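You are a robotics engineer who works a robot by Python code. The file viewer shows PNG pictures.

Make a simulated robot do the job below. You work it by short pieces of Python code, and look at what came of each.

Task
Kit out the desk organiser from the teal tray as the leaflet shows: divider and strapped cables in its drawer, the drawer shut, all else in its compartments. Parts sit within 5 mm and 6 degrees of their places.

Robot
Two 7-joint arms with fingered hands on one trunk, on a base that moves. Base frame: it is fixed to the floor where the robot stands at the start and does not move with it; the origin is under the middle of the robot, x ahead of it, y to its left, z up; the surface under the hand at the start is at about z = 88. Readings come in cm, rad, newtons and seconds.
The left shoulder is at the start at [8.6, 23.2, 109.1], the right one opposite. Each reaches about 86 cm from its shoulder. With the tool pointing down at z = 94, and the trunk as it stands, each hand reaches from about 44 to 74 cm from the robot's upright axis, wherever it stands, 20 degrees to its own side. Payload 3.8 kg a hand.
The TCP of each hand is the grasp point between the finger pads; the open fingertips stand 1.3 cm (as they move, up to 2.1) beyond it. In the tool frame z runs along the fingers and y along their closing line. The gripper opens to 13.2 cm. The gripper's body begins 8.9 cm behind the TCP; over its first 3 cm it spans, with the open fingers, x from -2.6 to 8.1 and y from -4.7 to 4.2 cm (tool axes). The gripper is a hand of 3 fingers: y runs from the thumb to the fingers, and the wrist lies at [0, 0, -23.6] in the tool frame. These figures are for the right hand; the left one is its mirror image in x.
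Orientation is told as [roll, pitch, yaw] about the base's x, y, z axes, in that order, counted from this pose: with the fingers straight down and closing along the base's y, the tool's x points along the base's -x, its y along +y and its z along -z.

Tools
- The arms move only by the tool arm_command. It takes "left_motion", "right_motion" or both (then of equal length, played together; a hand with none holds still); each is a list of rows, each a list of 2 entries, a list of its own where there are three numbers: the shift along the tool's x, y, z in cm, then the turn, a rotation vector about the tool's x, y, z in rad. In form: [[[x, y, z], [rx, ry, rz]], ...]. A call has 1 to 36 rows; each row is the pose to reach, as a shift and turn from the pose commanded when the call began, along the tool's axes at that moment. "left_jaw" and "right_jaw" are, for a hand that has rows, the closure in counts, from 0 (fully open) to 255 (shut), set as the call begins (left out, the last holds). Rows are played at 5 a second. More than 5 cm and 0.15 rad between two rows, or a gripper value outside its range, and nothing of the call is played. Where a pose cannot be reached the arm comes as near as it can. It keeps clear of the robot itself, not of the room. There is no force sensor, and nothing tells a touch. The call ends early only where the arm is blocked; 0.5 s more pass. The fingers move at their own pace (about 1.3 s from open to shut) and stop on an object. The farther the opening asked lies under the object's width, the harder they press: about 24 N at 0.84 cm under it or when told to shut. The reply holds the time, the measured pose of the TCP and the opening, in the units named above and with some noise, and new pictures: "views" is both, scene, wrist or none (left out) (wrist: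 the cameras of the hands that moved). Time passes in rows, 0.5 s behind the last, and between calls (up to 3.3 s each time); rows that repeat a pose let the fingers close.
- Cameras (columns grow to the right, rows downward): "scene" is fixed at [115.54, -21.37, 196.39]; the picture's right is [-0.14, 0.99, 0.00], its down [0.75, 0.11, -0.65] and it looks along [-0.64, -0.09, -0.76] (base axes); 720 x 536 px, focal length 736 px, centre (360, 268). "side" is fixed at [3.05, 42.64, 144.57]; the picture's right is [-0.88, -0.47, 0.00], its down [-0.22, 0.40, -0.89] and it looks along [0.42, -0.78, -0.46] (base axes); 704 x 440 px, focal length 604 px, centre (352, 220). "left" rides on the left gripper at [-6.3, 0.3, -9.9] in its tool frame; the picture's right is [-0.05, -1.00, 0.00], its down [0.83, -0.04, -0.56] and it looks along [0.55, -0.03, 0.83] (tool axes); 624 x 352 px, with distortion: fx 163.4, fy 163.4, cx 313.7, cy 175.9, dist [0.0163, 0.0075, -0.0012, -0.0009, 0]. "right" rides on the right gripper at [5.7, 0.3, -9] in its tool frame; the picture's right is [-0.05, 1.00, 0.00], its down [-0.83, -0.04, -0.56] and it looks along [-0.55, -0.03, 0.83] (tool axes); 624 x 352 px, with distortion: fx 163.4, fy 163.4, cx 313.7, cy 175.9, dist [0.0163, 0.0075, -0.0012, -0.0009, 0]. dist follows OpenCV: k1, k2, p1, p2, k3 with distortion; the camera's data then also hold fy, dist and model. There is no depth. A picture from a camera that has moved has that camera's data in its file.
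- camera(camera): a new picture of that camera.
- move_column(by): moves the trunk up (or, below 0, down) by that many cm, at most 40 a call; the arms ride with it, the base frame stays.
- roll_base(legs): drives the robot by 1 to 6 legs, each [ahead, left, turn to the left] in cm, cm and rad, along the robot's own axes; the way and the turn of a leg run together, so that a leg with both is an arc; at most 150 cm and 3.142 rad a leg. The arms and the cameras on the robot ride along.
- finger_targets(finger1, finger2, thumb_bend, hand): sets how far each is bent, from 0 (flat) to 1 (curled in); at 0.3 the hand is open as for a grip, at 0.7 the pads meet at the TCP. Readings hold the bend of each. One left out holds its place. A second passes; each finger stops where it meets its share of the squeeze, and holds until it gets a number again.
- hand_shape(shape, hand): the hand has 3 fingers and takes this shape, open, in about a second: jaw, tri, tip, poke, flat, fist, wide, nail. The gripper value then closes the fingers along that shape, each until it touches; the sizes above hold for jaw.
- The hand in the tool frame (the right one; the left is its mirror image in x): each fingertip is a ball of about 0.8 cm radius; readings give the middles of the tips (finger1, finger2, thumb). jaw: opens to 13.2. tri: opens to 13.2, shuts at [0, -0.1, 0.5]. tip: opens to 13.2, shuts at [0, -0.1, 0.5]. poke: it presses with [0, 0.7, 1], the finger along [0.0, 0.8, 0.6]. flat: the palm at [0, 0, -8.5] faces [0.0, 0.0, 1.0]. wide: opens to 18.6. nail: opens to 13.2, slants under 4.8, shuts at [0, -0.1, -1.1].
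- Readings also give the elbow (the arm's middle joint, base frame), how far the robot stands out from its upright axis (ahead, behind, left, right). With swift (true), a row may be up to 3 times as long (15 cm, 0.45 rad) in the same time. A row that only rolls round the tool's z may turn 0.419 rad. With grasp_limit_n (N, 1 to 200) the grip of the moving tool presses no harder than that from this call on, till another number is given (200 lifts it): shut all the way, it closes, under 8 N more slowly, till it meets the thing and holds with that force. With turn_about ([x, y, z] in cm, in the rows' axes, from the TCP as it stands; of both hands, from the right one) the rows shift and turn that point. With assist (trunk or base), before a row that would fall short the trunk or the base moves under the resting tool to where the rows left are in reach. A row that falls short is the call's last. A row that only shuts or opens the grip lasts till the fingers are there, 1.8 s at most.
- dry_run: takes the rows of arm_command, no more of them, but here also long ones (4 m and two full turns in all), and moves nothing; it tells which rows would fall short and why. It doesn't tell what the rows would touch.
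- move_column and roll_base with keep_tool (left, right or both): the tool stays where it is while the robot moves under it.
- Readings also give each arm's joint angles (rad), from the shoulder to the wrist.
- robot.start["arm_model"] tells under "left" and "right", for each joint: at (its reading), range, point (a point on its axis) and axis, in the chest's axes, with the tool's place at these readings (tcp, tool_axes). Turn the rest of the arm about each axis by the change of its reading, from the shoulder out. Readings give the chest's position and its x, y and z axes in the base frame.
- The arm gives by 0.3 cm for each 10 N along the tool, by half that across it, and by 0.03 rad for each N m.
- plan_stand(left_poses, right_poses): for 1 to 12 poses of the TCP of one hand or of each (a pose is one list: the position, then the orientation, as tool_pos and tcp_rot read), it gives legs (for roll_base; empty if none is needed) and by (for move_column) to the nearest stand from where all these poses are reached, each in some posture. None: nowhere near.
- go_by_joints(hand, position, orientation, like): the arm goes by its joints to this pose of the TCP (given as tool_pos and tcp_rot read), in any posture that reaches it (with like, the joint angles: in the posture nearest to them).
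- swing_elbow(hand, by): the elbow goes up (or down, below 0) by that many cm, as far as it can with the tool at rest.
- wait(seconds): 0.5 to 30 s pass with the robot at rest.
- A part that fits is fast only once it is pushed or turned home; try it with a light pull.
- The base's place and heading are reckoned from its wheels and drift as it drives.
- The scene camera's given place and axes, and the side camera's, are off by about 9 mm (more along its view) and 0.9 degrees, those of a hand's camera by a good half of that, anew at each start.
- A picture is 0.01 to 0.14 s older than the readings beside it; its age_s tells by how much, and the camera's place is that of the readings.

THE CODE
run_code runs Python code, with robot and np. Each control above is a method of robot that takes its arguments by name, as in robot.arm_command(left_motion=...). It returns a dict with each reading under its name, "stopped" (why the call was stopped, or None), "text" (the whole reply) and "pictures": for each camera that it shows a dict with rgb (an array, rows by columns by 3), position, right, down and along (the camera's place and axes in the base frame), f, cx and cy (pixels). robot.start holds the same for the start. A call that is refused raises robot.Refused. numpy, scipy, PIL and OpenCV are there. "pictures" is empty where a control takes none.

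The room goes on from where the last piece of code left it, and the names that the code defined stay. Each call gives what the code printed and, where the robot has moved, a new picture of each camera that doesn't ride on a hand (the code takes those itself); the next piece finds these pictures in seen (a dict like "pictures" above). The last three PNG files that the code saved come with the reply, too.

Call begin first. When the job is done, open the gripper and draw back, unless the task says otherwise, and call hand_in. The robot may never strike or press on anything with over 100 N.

Request:
begin()

```text
The code runs in /workdir/runs/start0.
clock: 0.0
left_tool_pos: [36.97, -3.29, 113.07]
left_tcp_rot: [-0.001, 0.0, 0.0]
left_gripper_width: 13.17
left_shape: jaw
left_bend: [0.3, 0.3, 0.3]
left_fingertips: [[-1.28, 7.36, 0.52], [1.2, 7.34, 0.44], [0.03, -7.54, 0.32]]
left_joint angles: [2.505, 0.672, -1.08, 1.59, -1.026, 1.894, 0.066]
left_elbow: [36.41, 24.5, 125.7]
right_tool_pos: [30.79, -43.5, 114.22]
right_tcp_rot: [0.001, -0.002, -0.002]
right_gripper_width: 13.18
right_shape: jaw
right_bend: [0.3, 0.3, 0.3]
right_fingertips: [[1.19, 7.45, 0.52], [-1.18, 7.38, 0.47], [0.04, -7.56, 0.36]]
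right_joint angles: [1.216, 2.395, -0.339, 1.801, 2.354, -1.873, -1.306]
right_elbow: [3.23, -48.74, 127.09]
trunk travel left (down, up): [-37.5, 10.7]
robot x, y, heading: [-0.06, -0.12, -0.005]
stands out: [45.8, 28.0, 31.1, 56.2]
chest position: [4.13, 0.03, 107.4]
chest axes: [[0.8929, 0.0, -0.4503], [0.0, 1.0, 0.0], [0.4503, 0.0, 0.8929]]
at 0 s; pictures: scene, side
```

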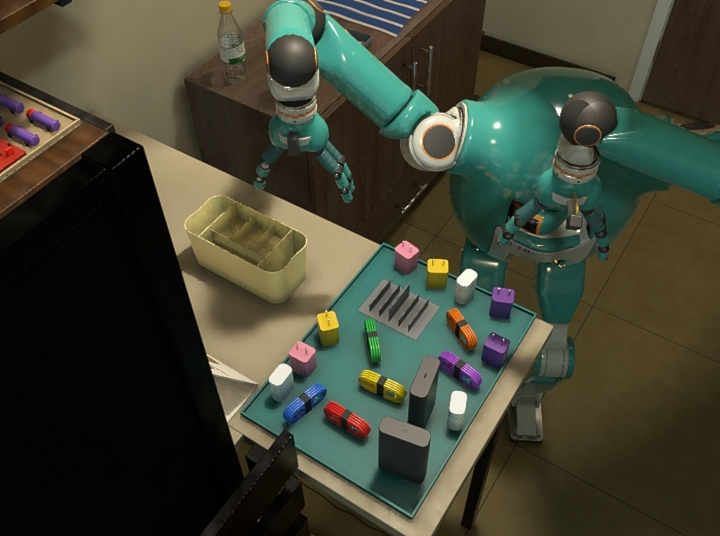

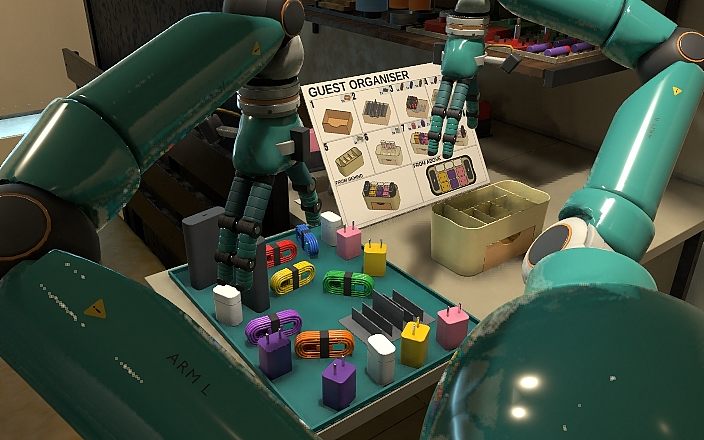

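```python
from PIL import Image
import os, json
print(os.getcwd())
print(robot.start.keys())
print(robot.start['arm_model'])
def save(p,name,scale=1,box=None):
    im=Image.fromarray(p['rgb'] if isinstance(p,dict) else p)
    if box: im=im.crop(box)
    if scale!=1: im=im.resize((int(im.width*scale),int(im.height*scale)),Image.LANCZOS)
    im.save(name)
s=robot.start['pictures']
save(s['side'],'a.png',5,(290,50,500,240))
for c in ['left','right']:
    r=robot.camera(camera=c)
    p=r['pictures'][c]
    print({k:v for k,v in p.items() if k!='rgb'})
    save(p,c+'.png',2)
print(r['text'])
```

```text
/workdir/runs/start0
dict_keys(['stopped', 'text', 'clock', 'left_tool_pos', 'left_tcp_rot', 'left_gripper_width', 'left_shape', 'left_bend', 'left_fingertips', 'left_joint angles', 'left_elbow', 'right_tool_pos', 'right_tcp_rot', 'right_gripper_width', 'right_shape', 'right_bend', 'right_fingertips', 'right_joint angles', 'right_elbow', 'trunk travel left (down, up)', 'robot x, y, heading', 'stands out', 'chest position', 'chest axes', 'pictures', 'arm_model'])
{'left': {'at': [2.5042, 0.67265, -1.07966, 1.59017, -1.02556, 1.89438, 0.06615], 'range': [[-1.15192, 2.96706], [-0.40143, 2.56563], [-2.56563, 2.56563], [0.03491, 2.51327], [-2.86234, 2.86234], [-2.00713, 2.00713], [-3.00197, 3.00197]], 'point': [[2.0, 17.39, 0.0], [3.21, 23.2, 3.51], [8.58, 24.43, 11.47], [20.53, 24.5, 30.84], [20.27, 15.81, 35.73], [16.25, -3.34, 40.91], [18.72, -3.34, 35.99]], 'axis': [[0.0, -0.9553, -0.2955], [-0.8036, -0.1759, 0.5686], [-0.5543, -0.1267, -0.8226], [0.8108, -0.3053, -0.4993], [0.1986, 0.9461, -0.256], [0.8912, -0.0657, 0.4488], [-0.4497, 0.0, 0.8932]], 'slides': [False, False, False, False, False, False, False], 'tcp': [26.88, -3.34, 19.8], 'tool_axes': [[-0.8932, -0.0004, -0.4497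], [-0.0003, 1.0, -0.0002], [0.4497, 0.0, -0.8932]]}, 'right': {'at': [1.21702, 2.39389, -0.33807, 1.80135, 2.35462, -1.87274, -1.30516], 'range': [[-1.15192, 2.96706], [-0.40143, 2.56563], [-2.56563, 2.56563], [0.03491, 2.51327], [-2.86234, 2.86234], [-2.00713, 2.00713], [-3.00197, 3.00197]], 'point': [[2.0, -17.39, 0.0], [3.91, -23.9, 1.27], [-0.62, -31.41, 5.35], [-9.43, -48.71, 17.22], [-3.83, -48.53, 25.47], [10.09, -43.48, 39.27], [12.57, -43.48, 34.36]], 'axis': [[0.0, -0.9553, 0.2955], [-0.3464, -0.2772, -0.8962], [-0.4686, -0.7765, 0.4213], [-0.6517, 0.6258, 0.4285], [0.6877, 0.2493, 0.6819], [0.2335, -0.9652, 0.1174], [0.4519, 0.0009, -0.8921]], 'slides': [False, False, False, False, False, False, False], 'tcp': [20.77, -43.46, 18.18], 'tool_axes': [[-0.8921, 0.0012, -0.4519], [0.0007, 1.0, 0.0013], [0.4519, 0.0009, -0.8921]]}}
{'position': array([ 43.22,  -2.94, 122.89]), 'right': array([ 5.290e-02, -9.986e-01, -6.000e-04]), 'down': array([-0.8288, -0.0443,  0.5577]), 'along': array([-0.5569, -0.0291, -0.8301]), 'f': 163.4, 'cx': 313.7, 'cy': 175.9, 'fy': 163.4, 'dist': array([ 0.0163,  0.0075, -0.0012, -0.0009,  0.    ]), 'model': 'radial', 'age_s': 0.05}
{'position': array([ 25.16, -43.1 , 123.28]), 'right': array([0.0546, 0.9985, 0.0016]), 'down': array([ 0.8297, -0.0462,  0.5564]), 'along': array([ 0.5556, -0.029 , -0.8309]), 'f': 163.4, 'cx': 313.7, 'cy': 175.9, 'fy': 163.4, 'dist': array([ 0.0163,  0.0075, -0.0012, -0.0009,  0.    ]), 'model': 'radial', 'age_s': 0.027}
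taken
at 0 s; pictures: a.png, left.png, right.png
```

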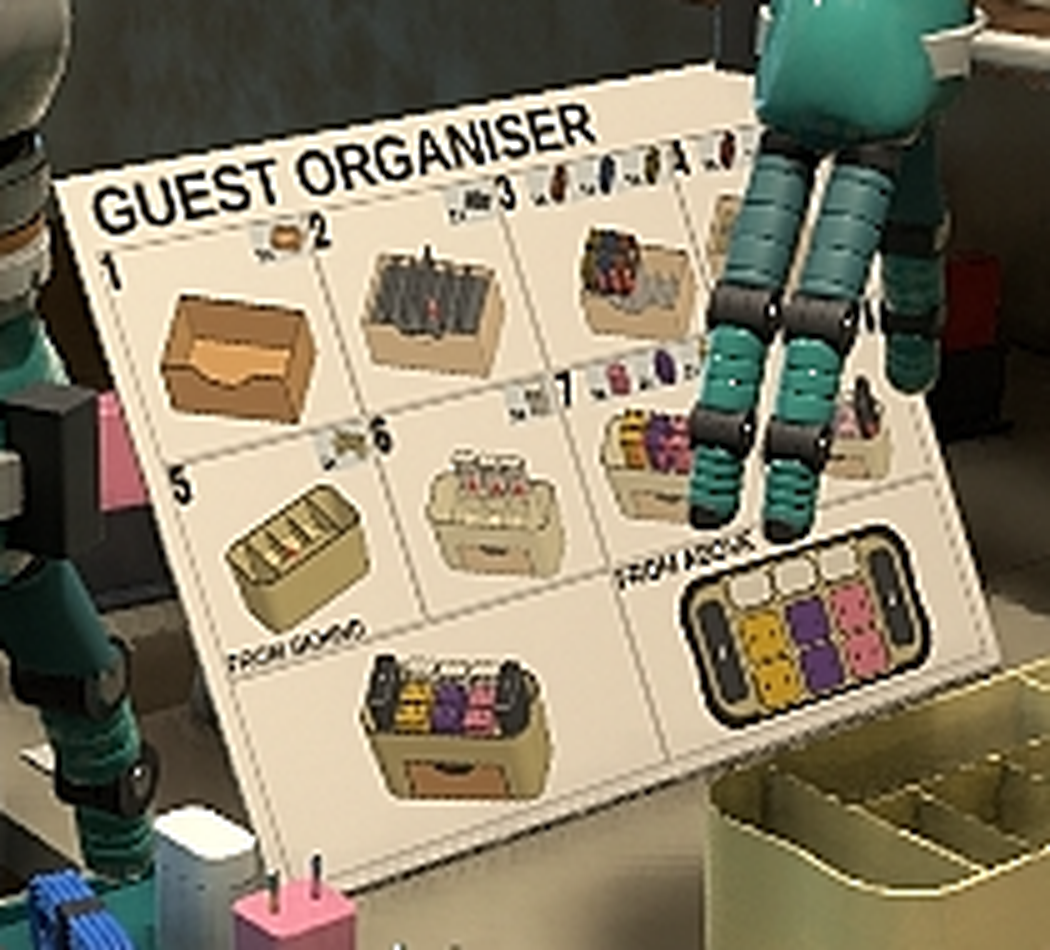

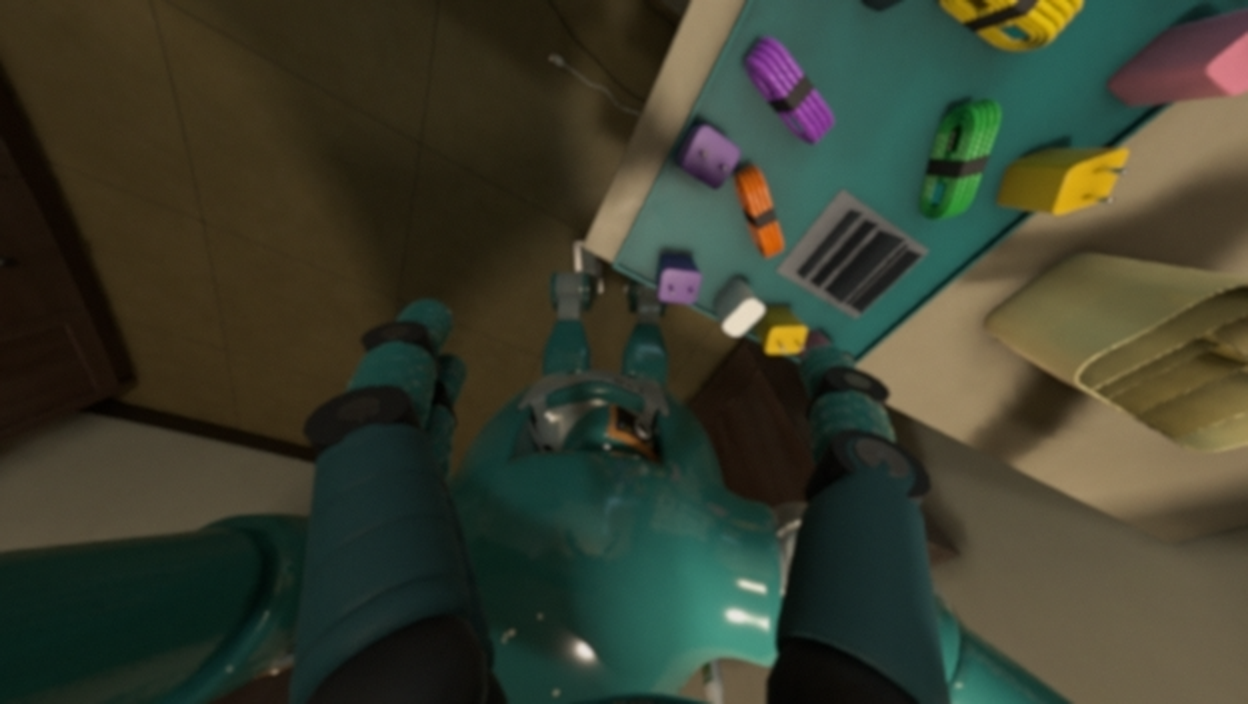

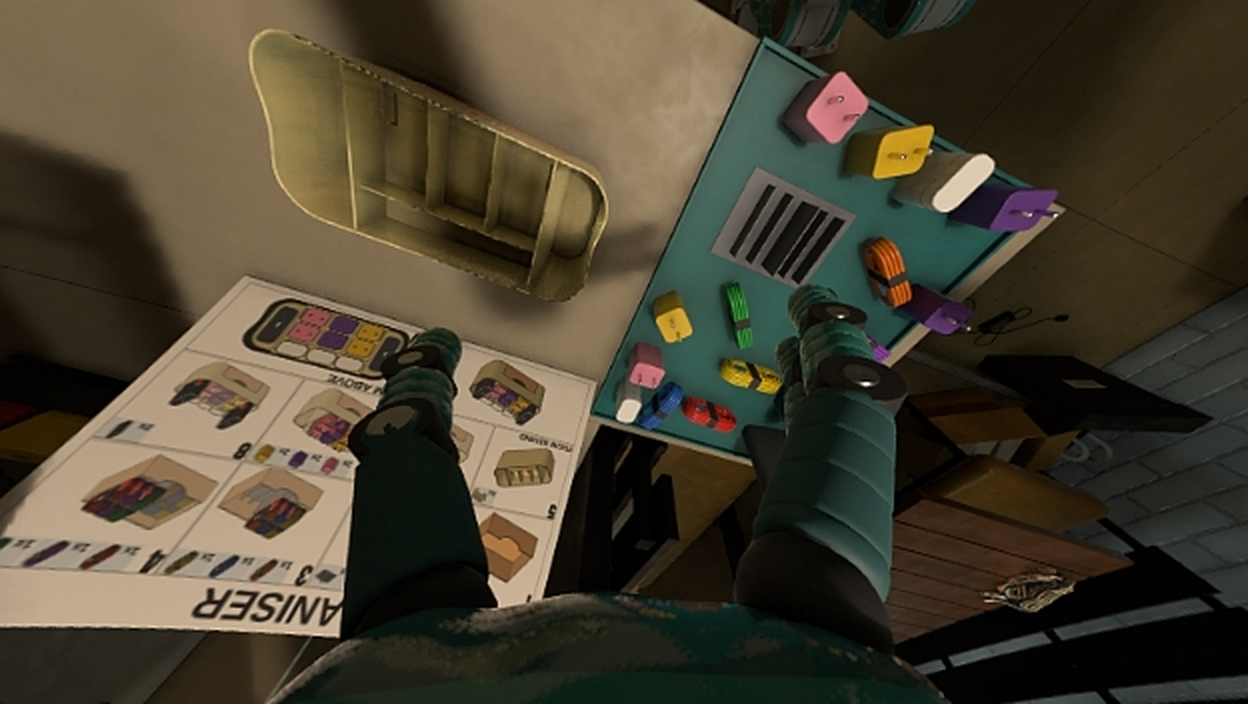

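```python
import cv2, time, pickle
from scipy.spatial.transform import Rotation as Rot, Slerp
np.set_printoptions(precision=2,suppress=True,linewidth=160)
R0=np.diag([-1.,1,-1])
def rpy2R(r): return Rot.from_euler('xyz',r).as_matrix()@R0
def R2rpy(R): return Rot.from_matrix(R@R0.T).as_euler('xyz')
def Kd(p):
    K=np.array([[p['f'],0,p['cx']],[0,p.get('fy',p['f']),p['cy']],[0,0,1.]])
    return K,np.array(p.get('dist',np.zeros(5)),float)
def camR(p):
    M=np.array([p['right'],p['down'],p['along']],float)
    U,_,Vt=np.linalg.svd(M); return U@Vt
def ray(p,uv):
    K,d=Kd(p)
    n=cv2.undistortPointsIter(np.array(uv,float).reshape(-1,1,2),K,d,None,None,(cv2.TERM_CRITERIA_COUNT|cv2.TERM_CRITERIA_EPS,50,1e-9)).reshape(-1,2)
    v=np.c_[n,np.ones(len(n))]@camR(p)
    return v/np.linalg.norm(v,axis=1)[:,None]
def onz(p,uv,z):
    v=ray(p,uv); o=np.array(p['position'],float)
    X=o+v*((z-o[2])/v[:,2])[:,None]
    return X[0] if np.array(uv).ndim==1 else X
def proj(p,X):
    X=np.array(X,float); one=X.ndim==1
    K,d=Kd(p)
    c=(X.reshape(-1,3)-np.array(p['position']))@camR(p).T
    uv,_=cv2.projectPoints(c,np.zeros(3),np.zeros(3),K,d)
    uv=uv.reshape(-1,2)
    return uv[0] if one else uv
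def tri(obs):
    A=np.zeros((3,3));b=np.zeros(3)
    for p,uv in obs:
        v=ray(p,uv)[0];o=np.array(p['position'],float)
        M=np.eye(3)-np.outer(v,v);A+=M;b+=M@o
    X=np.linalg.solve(A,b)
    return X,[np.round(proj(p,X)-np.array(uv),1) for p,uv in obs]
sc0=s['scene'];sd0=s['side']
R_0=robot.camera(camera='right')['pictures']['right']
L_0=robot.camera(camera='left')['pictures']['left']
print({k:v for k,v in sc0.items() if k!='rgb'})
print('tray corners')
print(tri([(sc0,(385,243)),(R_0,(382.5,19))]))
print(tri([(sc0,(241,414)),(R_0,(296,206))]))
print(tri([(sc0,(537,314)),(L_0,(306,133))]))
print(tri([(sc0,(414,515)),(sd0,(167,270))]))
print('leaflet')
print(tri([(sd0,(302,86)),(R_0,(262,330))]))
print(onz(R_0,[(299,190),(123,138)],88))
print(onz(sd0,[(344,229),(490,185)],88))
print('org')
print(onz(sc0,[(186,222),(213,195),(306,235),(285,268)],99))
save(sc0,'a.png',3,(170,170,560,536))
save(sd0,'b.png',3,(150,160,570,440))
```

```text
{'position': array([115.54, -21.37, 196.39]), 'right': array([-0.14,  0.99,  0.  ]), 'down': array([ 0.75,  0.11, -0.65]), 'along': array([-0.64, -0.09, -0.76]), 'f': 736.3, 'cx': 360.0, 'cy': 268.0, 'age_s': 0.063}
tray corners
(array([ 19.62, -31.29,  90.15]), [array([-6.8,  3.4]), array([11. , -8.1])])
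(array([ 58.37, -49.6 ,  88.73]), [array([-2.4, -0.5]), array([ 1.4, -0.3])])
(array([32.1 , -1.49, 90.63]), [array([-2.7, -1.2]), array([-2.3, -1.1])])
(array([ 72.05, -19.42,  90.3 ]), [array([0.3, 0.3]), array([ 0.3, -0.1])])
leaflet
(array([ 66.83, -55.3 , 113.66]), [array([0.2, 2.5]), array([-1.1,  3.6])])
[[ 53.2  -48.63  88.  ]
 [ 36.59 -85.21  88.  ]]
[[ 54.94 -50.32  88.  ]
 [ 35.72 -85.31  88.  ]]
org
[[ 26.53 -66.21  99.  ]
 [ 18.9  -63.21  99.  ]
 [ 26.67 -43.76  99.  ]
 [ 34.9  -45.91  99.  ]]
at 0 s; pictures: a.png, b.png
```

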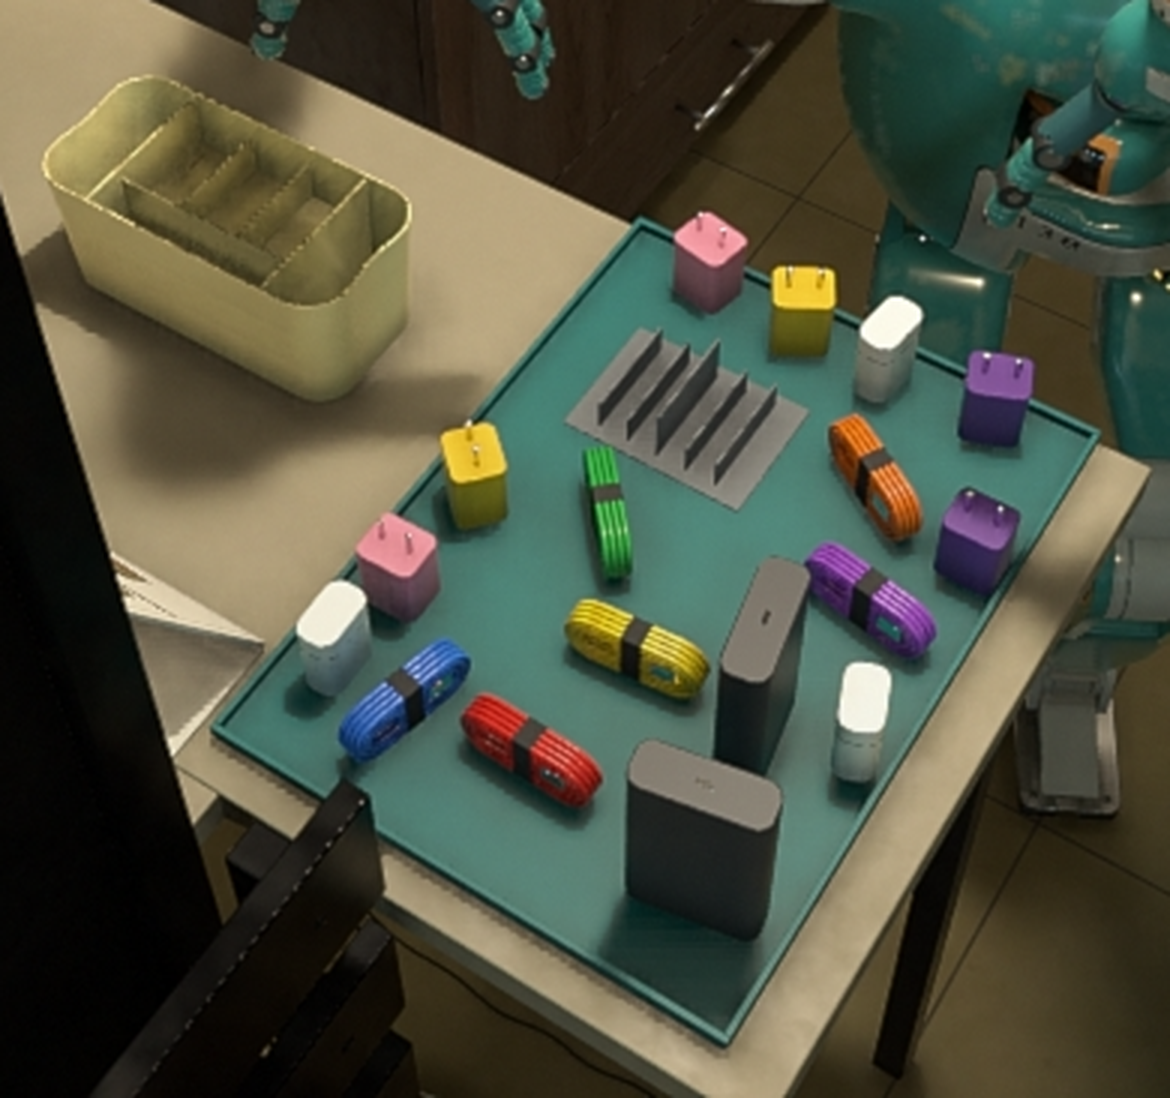

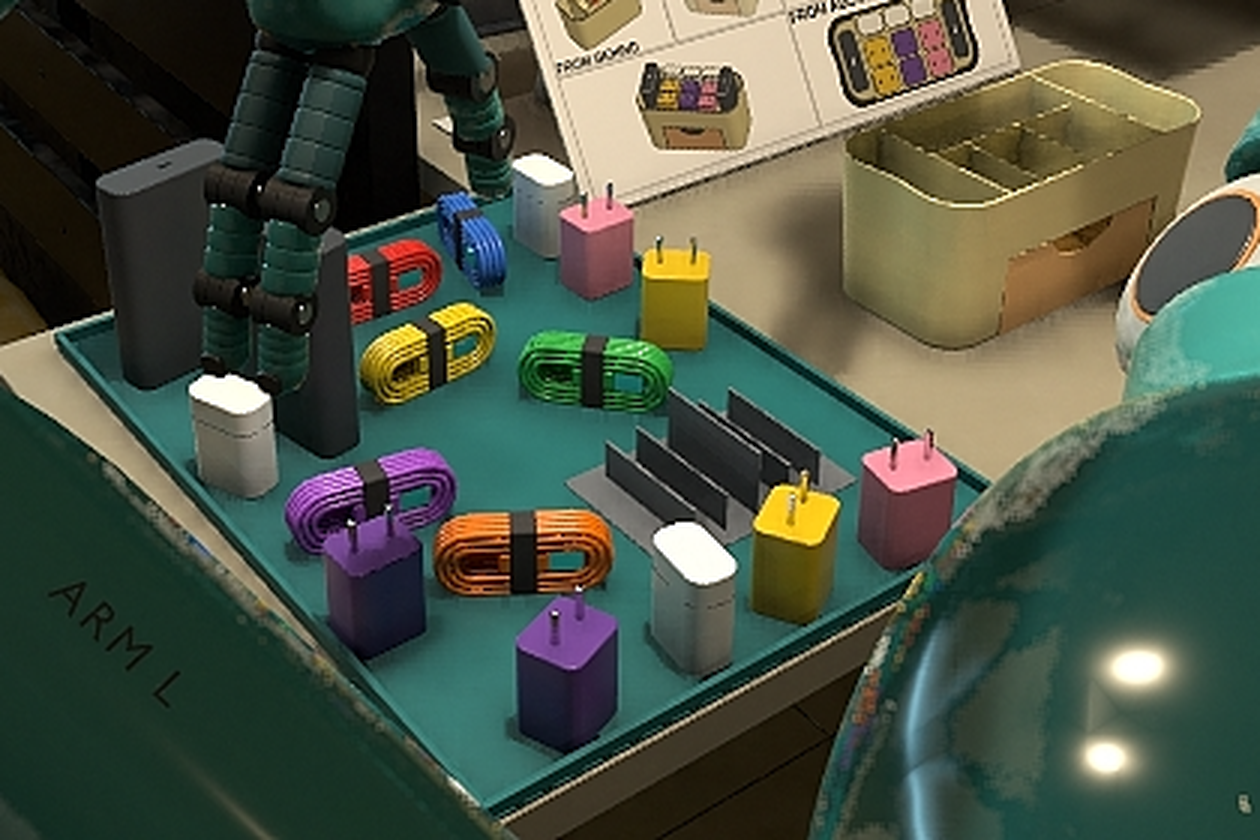

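```python
ST={'last':robot.start}
CMD={h:(np.array(robot.start[h+'_tool_pos'],float),rpy2R(robot.start[h+'_tcp_rot'])) for h in ['left','right']}
LOG=[]
def meas(h,r=None):
    r=r or ST['last']
    return np.array(r[h+'_tool_pos'],float),rpy2R(r[h+'_tcp_rot'])
def upd(r):
    if 'right_tool_pos' in r: ST['last']=r
    return r
def resync(h=None):
    for hh in ([h] if h else ['left','right']): CMD[hh]=meas(hh)
def mkrows(h,wps,step=3.0,astep=0.12,start=None):
    p0,Ra=CMD[h]; rows=[]; pc,Rc=start or (p0,Ra)
    for w in wps:
        p,R=np.array(w[0],float),w[1]
        if R is None: R=Rc
        st=w[2] if len(w)>2 else step
        rv=Rot.from_matrix(Rc.T@R).as_rotvec()
        n=max(1,int(np.ceil(max(np.linalg.norm(p-pc)/st,np.linalg.norm(rv)/astep)-1e-6)))
        for i in range(1,n+1):
            t=i/n
            rows.append((pc+(p-pc)*t,Rc@Rot.from_rotvec(rv*t).as_matrix()))
        pc,Rc=p,R
    return rows
def rel(h,rows):
    p0,Ra=CMD[h]
    return [[(Ra.T@(p-p0)).tolist(),Rot.from_matrix(Ra.T@R).as_rotvec().tolist()] for p,R in rows]
def status(h,r=None):
    r=r or ST['last']
    p,R=meas(h,r)
    return f"{h} t={r['clock']} pos {p} err {p-CMD[h][0]} rot_err {np.round(Rot.from_matrix(R@CMD[h][1].T).as_rotvec(),3).tolist()} w {r[h+'_gripper_width']} q {r[h+'_joint angles']} elb {r[h+'_elbow']} stopped {r['stopped']}"
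class Stop(Exception): pass
def go(h,wps,jaw=None,step=3.0,astep=0.12,hold=0,views=None,quiet=False,**kw):
    rows=mkrows(h,wps,step,astep)
    rows+= [rows[-1]]*hold
    while rows:
        ch,rows=rows[:36],rows[36:]
        a={h+'_motion':rel(h,ch)}
        if jaw is not None: a[h+'_jaw']=int(round(jaw))
        if views and not rows: a['views']=views
        r=upd(robot.arm_command(**a,**kw))
        CMD[h]=ch[-1]
        p,R=meas(h)
        if r['stopped'] or np.linalg.norm(p-CMD[h][0])>1.5:
            print(r['text']); print(status(h)); resync(h); raise Stop('stopped')
    if not quiet: print(status(h))
    return r
def dry(h,wps,step=4.9,astep=0.149):
    rows=mkrows(h,wps,step,astep)
    if len(rows)>36: rows=mkrows(h,wps,100,1.0)
    r=robot.dry_run(**{h+'_motion':rel(h,rows)})
    print(r['text']); return r
PICS={}
def pic(c,name=None):
    p=robot.camera(camera=c)['pictures'][c]
    p['st']=ST['last']
    if name: PICS[name]=p
    return p
def Rz(a): return Rot.from_euler('z',a).as_matrix()
def Ry(a): return Rot.from_euler('y',a).as_matrix()
def Rx(a): return Rot.from_euler('x',a).as_matrix()
d2r=np.pi/180
# obstacles
print('shelf',tri([(sc0,(80,122)),(sd0,(561,84))]))
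save(sd0,'a.png',3,(330,0,704,260))
save(sc0,'b.png',3,(0,0,330,300))
dry('right',[([33,-55,114],Rz(-27*d2r)@Ry(-20*d2r)@R0)])
```

```text
shelf (array([ 22.34, -82.97, 114.96]), [array([2.7, 8.8]), array([ 5.4, -6.2])])
every row is in reach
right fingertips at the last pose, as now bent (base frame): [[35.6, -47.9, 113.2], [37.6, -49.0, 114.0], [29.8, -61.7, 113.7]]
at 0 s; pictures: scene, side, a.png, b.png
```

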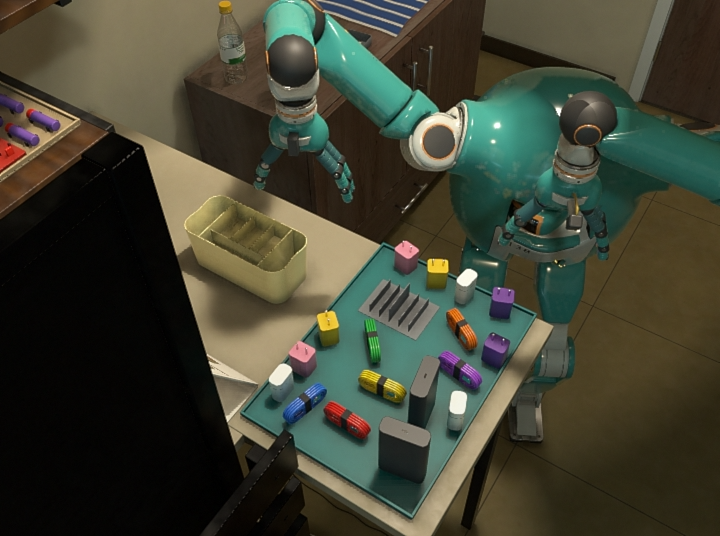

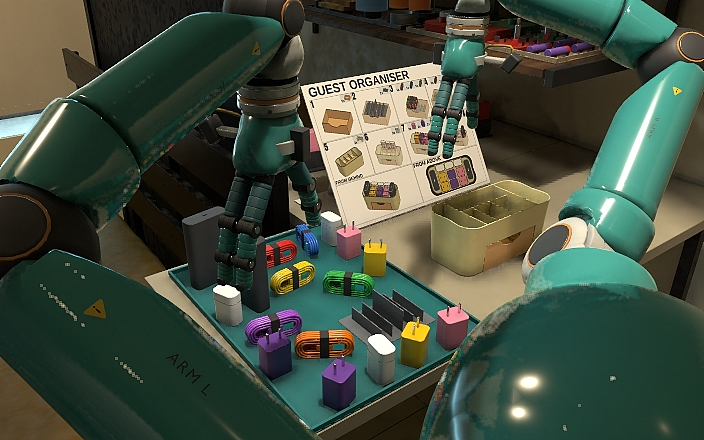

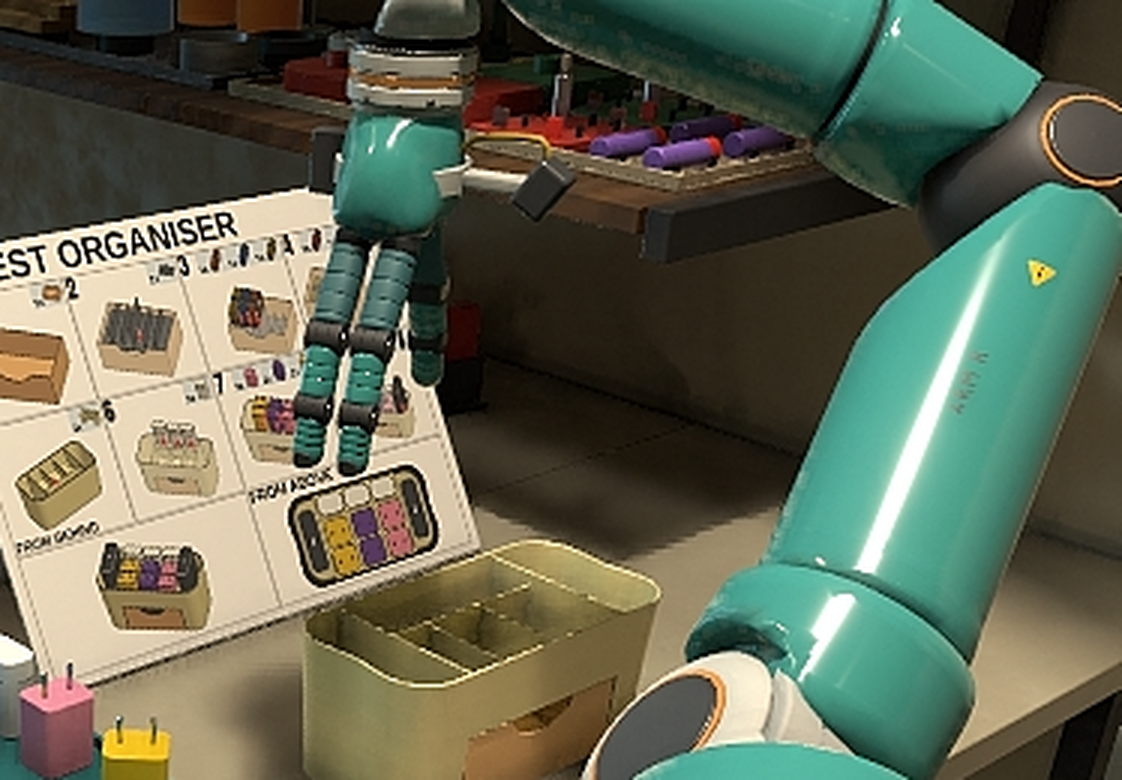

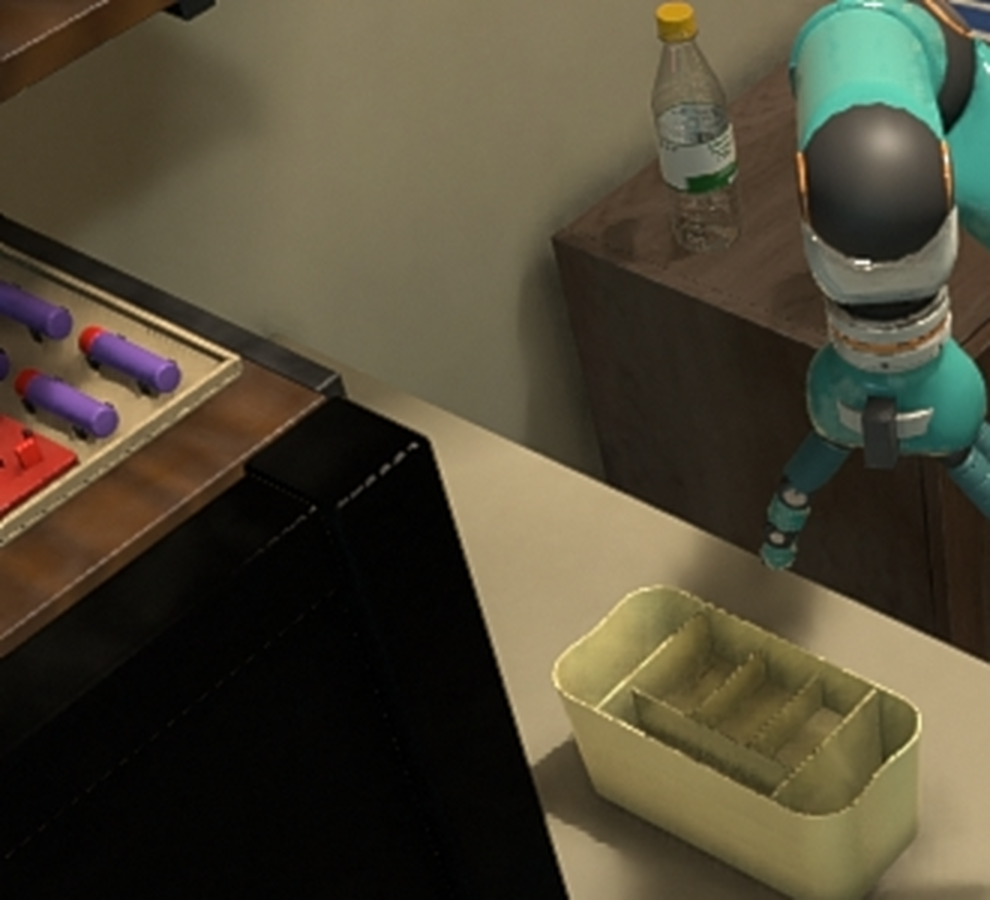

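```python
print('shelf tray corner',tri([(sc0,(80,122)),(sd0,(556.7,61.7))]))
print('shelf corner',tri([(sc0,(112,126)),(sd0,(549,70))]))
TH=-25*d2r
go('right',[([30,-50,113],Rz(TH)@Ry(-15*d2r)@R0)])
p=pic('right','lf1'); save(p,'a.png',2)
```

```text
shelf tray corner (array([ 24.33, -81.59, 118.33]), [array([0.3, 1.1]), array([ 0.7, -0.8])])
shelf corner (array([ 24.44, -76.  , 117.98]), [array([0.6, 2.1]), array([ 1.3, -1.5])])
right t=1.6 pos [ 30.02 -49.91 113.12] err [0.02 0.09 0.12] rot_err [0.002, -0.003, -0.001] w 13.18 q [1.656, 2.48, -0.73, 1.93, 2.124, -1.728, -1.002] elb [-2.58, -49.55, 123.0] stopped None
at 2 s; pictures: scene, side, a.png
```

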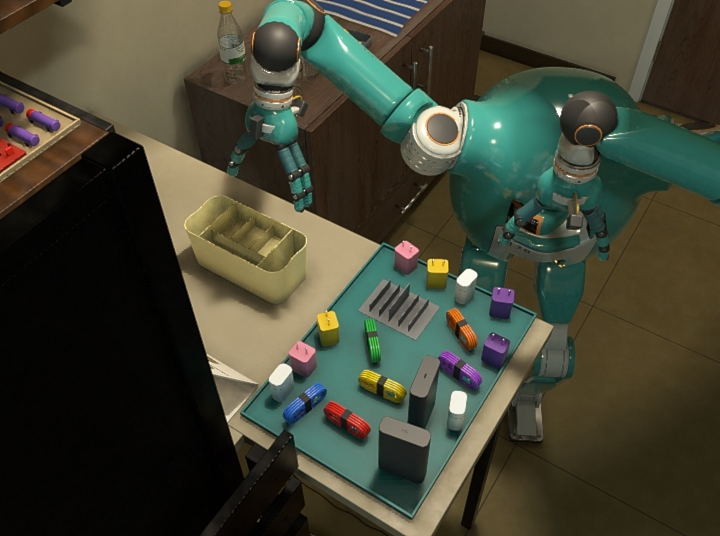

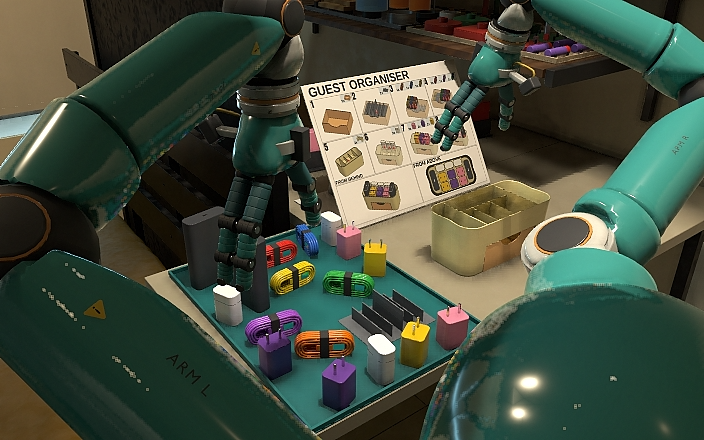

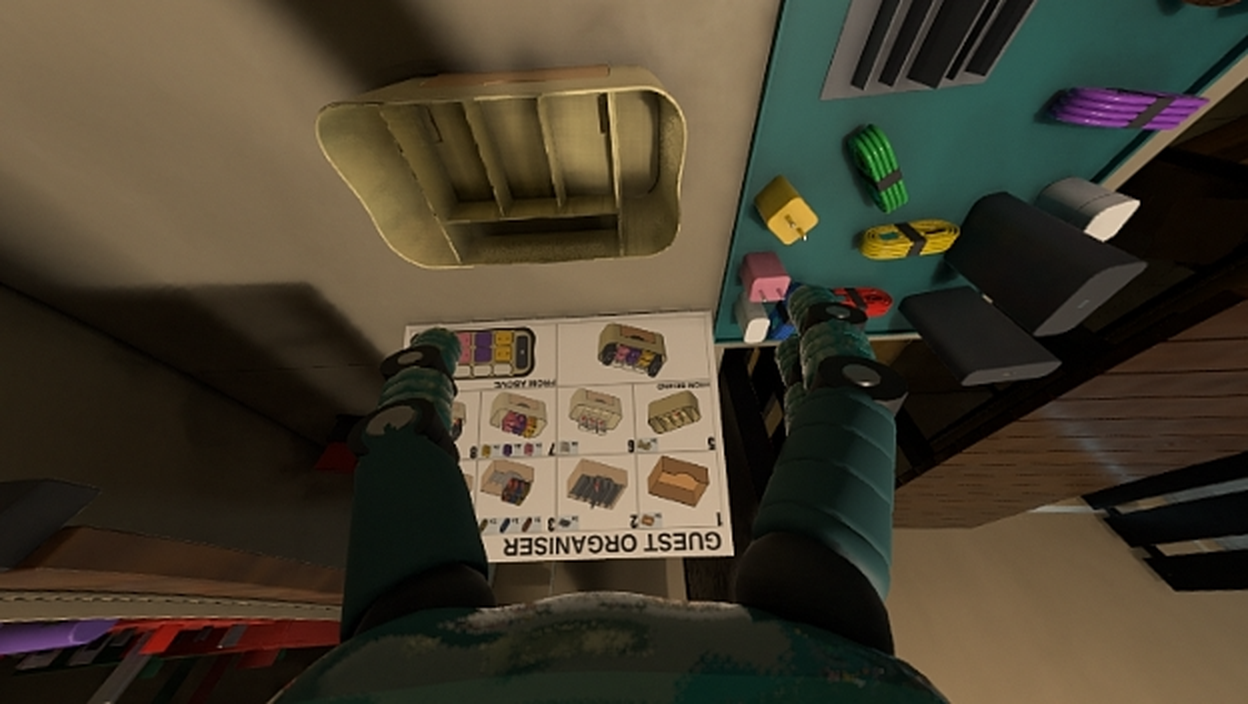

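```python
TH=-23.5*d2r
def T2B(u,v,z): return Rz(TH)@np.array([u,v,z],float)
def B2T(X): return np.array(X,float)@Rz(TH)
LF1=PICS['lf1']; sd1=seen['side']
c=[tri([(sd1,(302,86)),(LF1,(367,278)),(R_0,(262,330))][:2]),tri([(sd1,(344,229)),(LF1,(355.5,155.5)),(R_0,(299,190))]),tri([(sd1,(490,185)),(LF1,(202.5,163)),(R_0,(123,138))])]
for X,e in c: print(X,B2T(X),e)
wp=[(T2B(60,-38,110),Rz(TH)@Ry(-20*d2r)@R0),(T2B(68,-40,107),Rz(TH)@Ry(-20*d2r)@R0)]
dry('right',wp)
go('right',wp)
p=pic('right','lf2'); save(p['rgb'][::-1,::-1],'a.png',2.5)
```

```text
[ 67.18 -55.77 113.63] [ 83.85 -24.36 113.63] [array([-0. ,  1.9]), array([0. , 1.9])]
[ 53.73 -49.05  88.38] [ 68.83 -23.56  88.38] [array([2.2, 2.3]), array([ 1.6, -0.7]), array([-1.4,  2.4])]
[ 36.56 -86.29  87.65] [ 67.94 -64.55  87.65] [array([-2.5, -0.8]), array([ 0. , -2.2]), array([-3.7, -0.5])]
every row is in reach
right fingertips at the last pose, as now bent (base frame): [[48.5, -56.6, 106.2], [50.6, -57.5, 107.0], [43.6, -70.7, 106.7]]
right t=3.7 pos [ 46.61 -63.75 106.9 ] err [ 0.2   0.05 -0.1 ] rot_err [0.001, 0.008, -0.003] w 13.18 q [1.511, 1.995, -0.777, 1.312, 1.744, -1.585, -1.314] elb [12.37, -53.88, 118.46] stopped None
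at 4 s; pictures: scene, side, a.png
```

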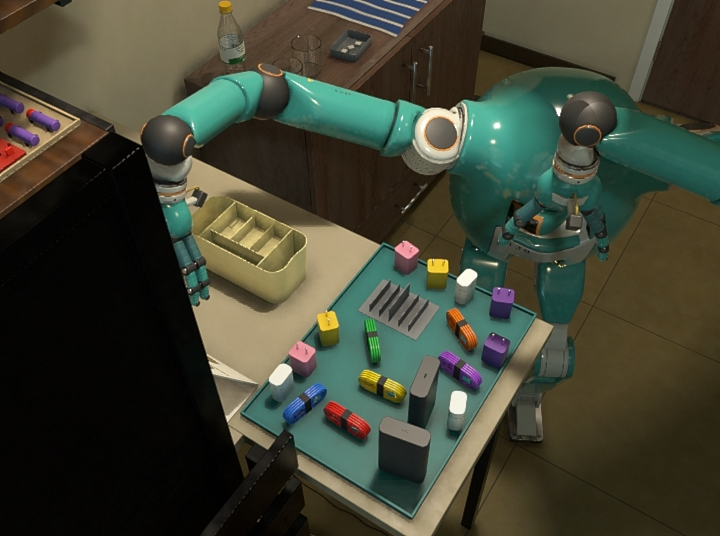

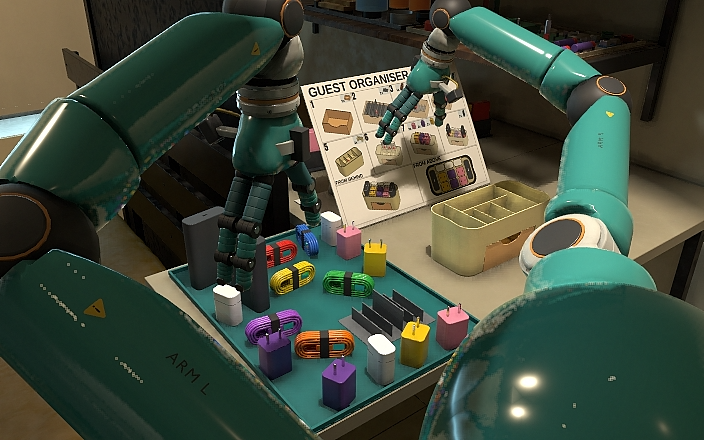

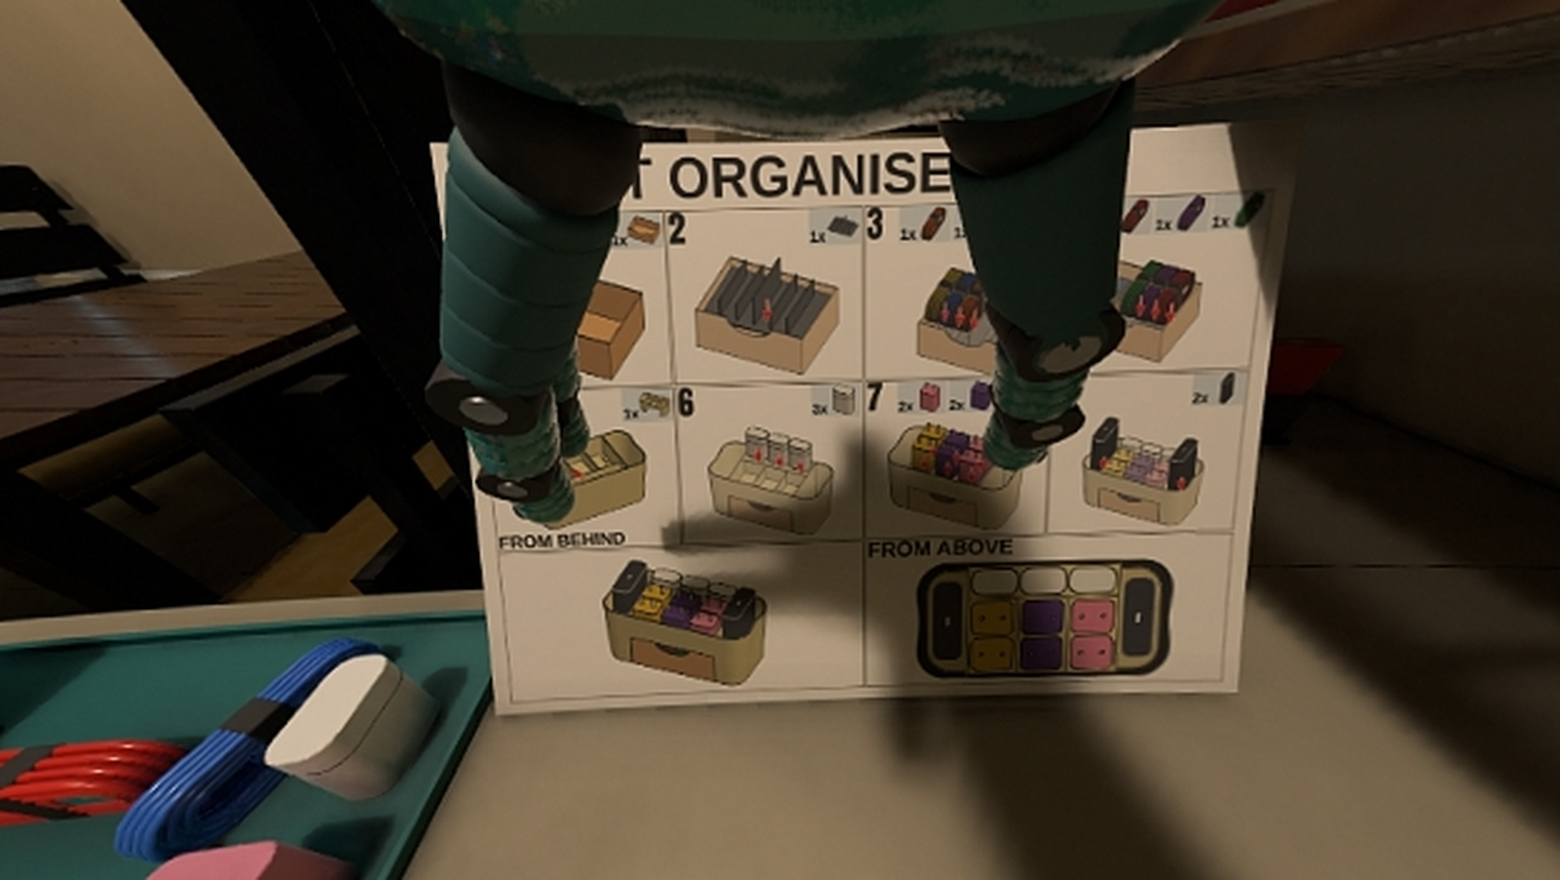

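```python
wp=[(T2B(72,-46,111),Rz(TH)@Ry(-42*d2r)@R0),(T2B(77,-47,111),Rz(TH)@Ry(-42*d2r)@R0)]
dry('right',wp)
go('right',wp)
p=pic('right','lf3'); 
def gam(a,g=0.7): return (255*(a/255.)**g).astype(np.uint8)
save(gam(p['rgb'][::-1,::-1]),'a.png',2.5)
save(gam(p['rgb'][::-1,::-1]),'b.png',6,(230,100,480,260))
```

```text
every row is in reach
right fingertips at the last pose, as now bent (base frame): [[54.4, -66.7, 109.9], [56.0, -67.4, 111.5], [49.2, -80.7, 110.8]]
right t=5.4 pos [ 52.03 -73.86 111.18] err [ 0.16 -0.05  0.18] rot_err [0.005, 0.001, 0.001] w 13.18 q [1.546, 1.951, -0.829, 1.033, 1.716, -1.21, -1.566] elb [13.53, -53.93, 117.5] stopped None
at 5 s; pictures: scene, side, a.png, b.png
```

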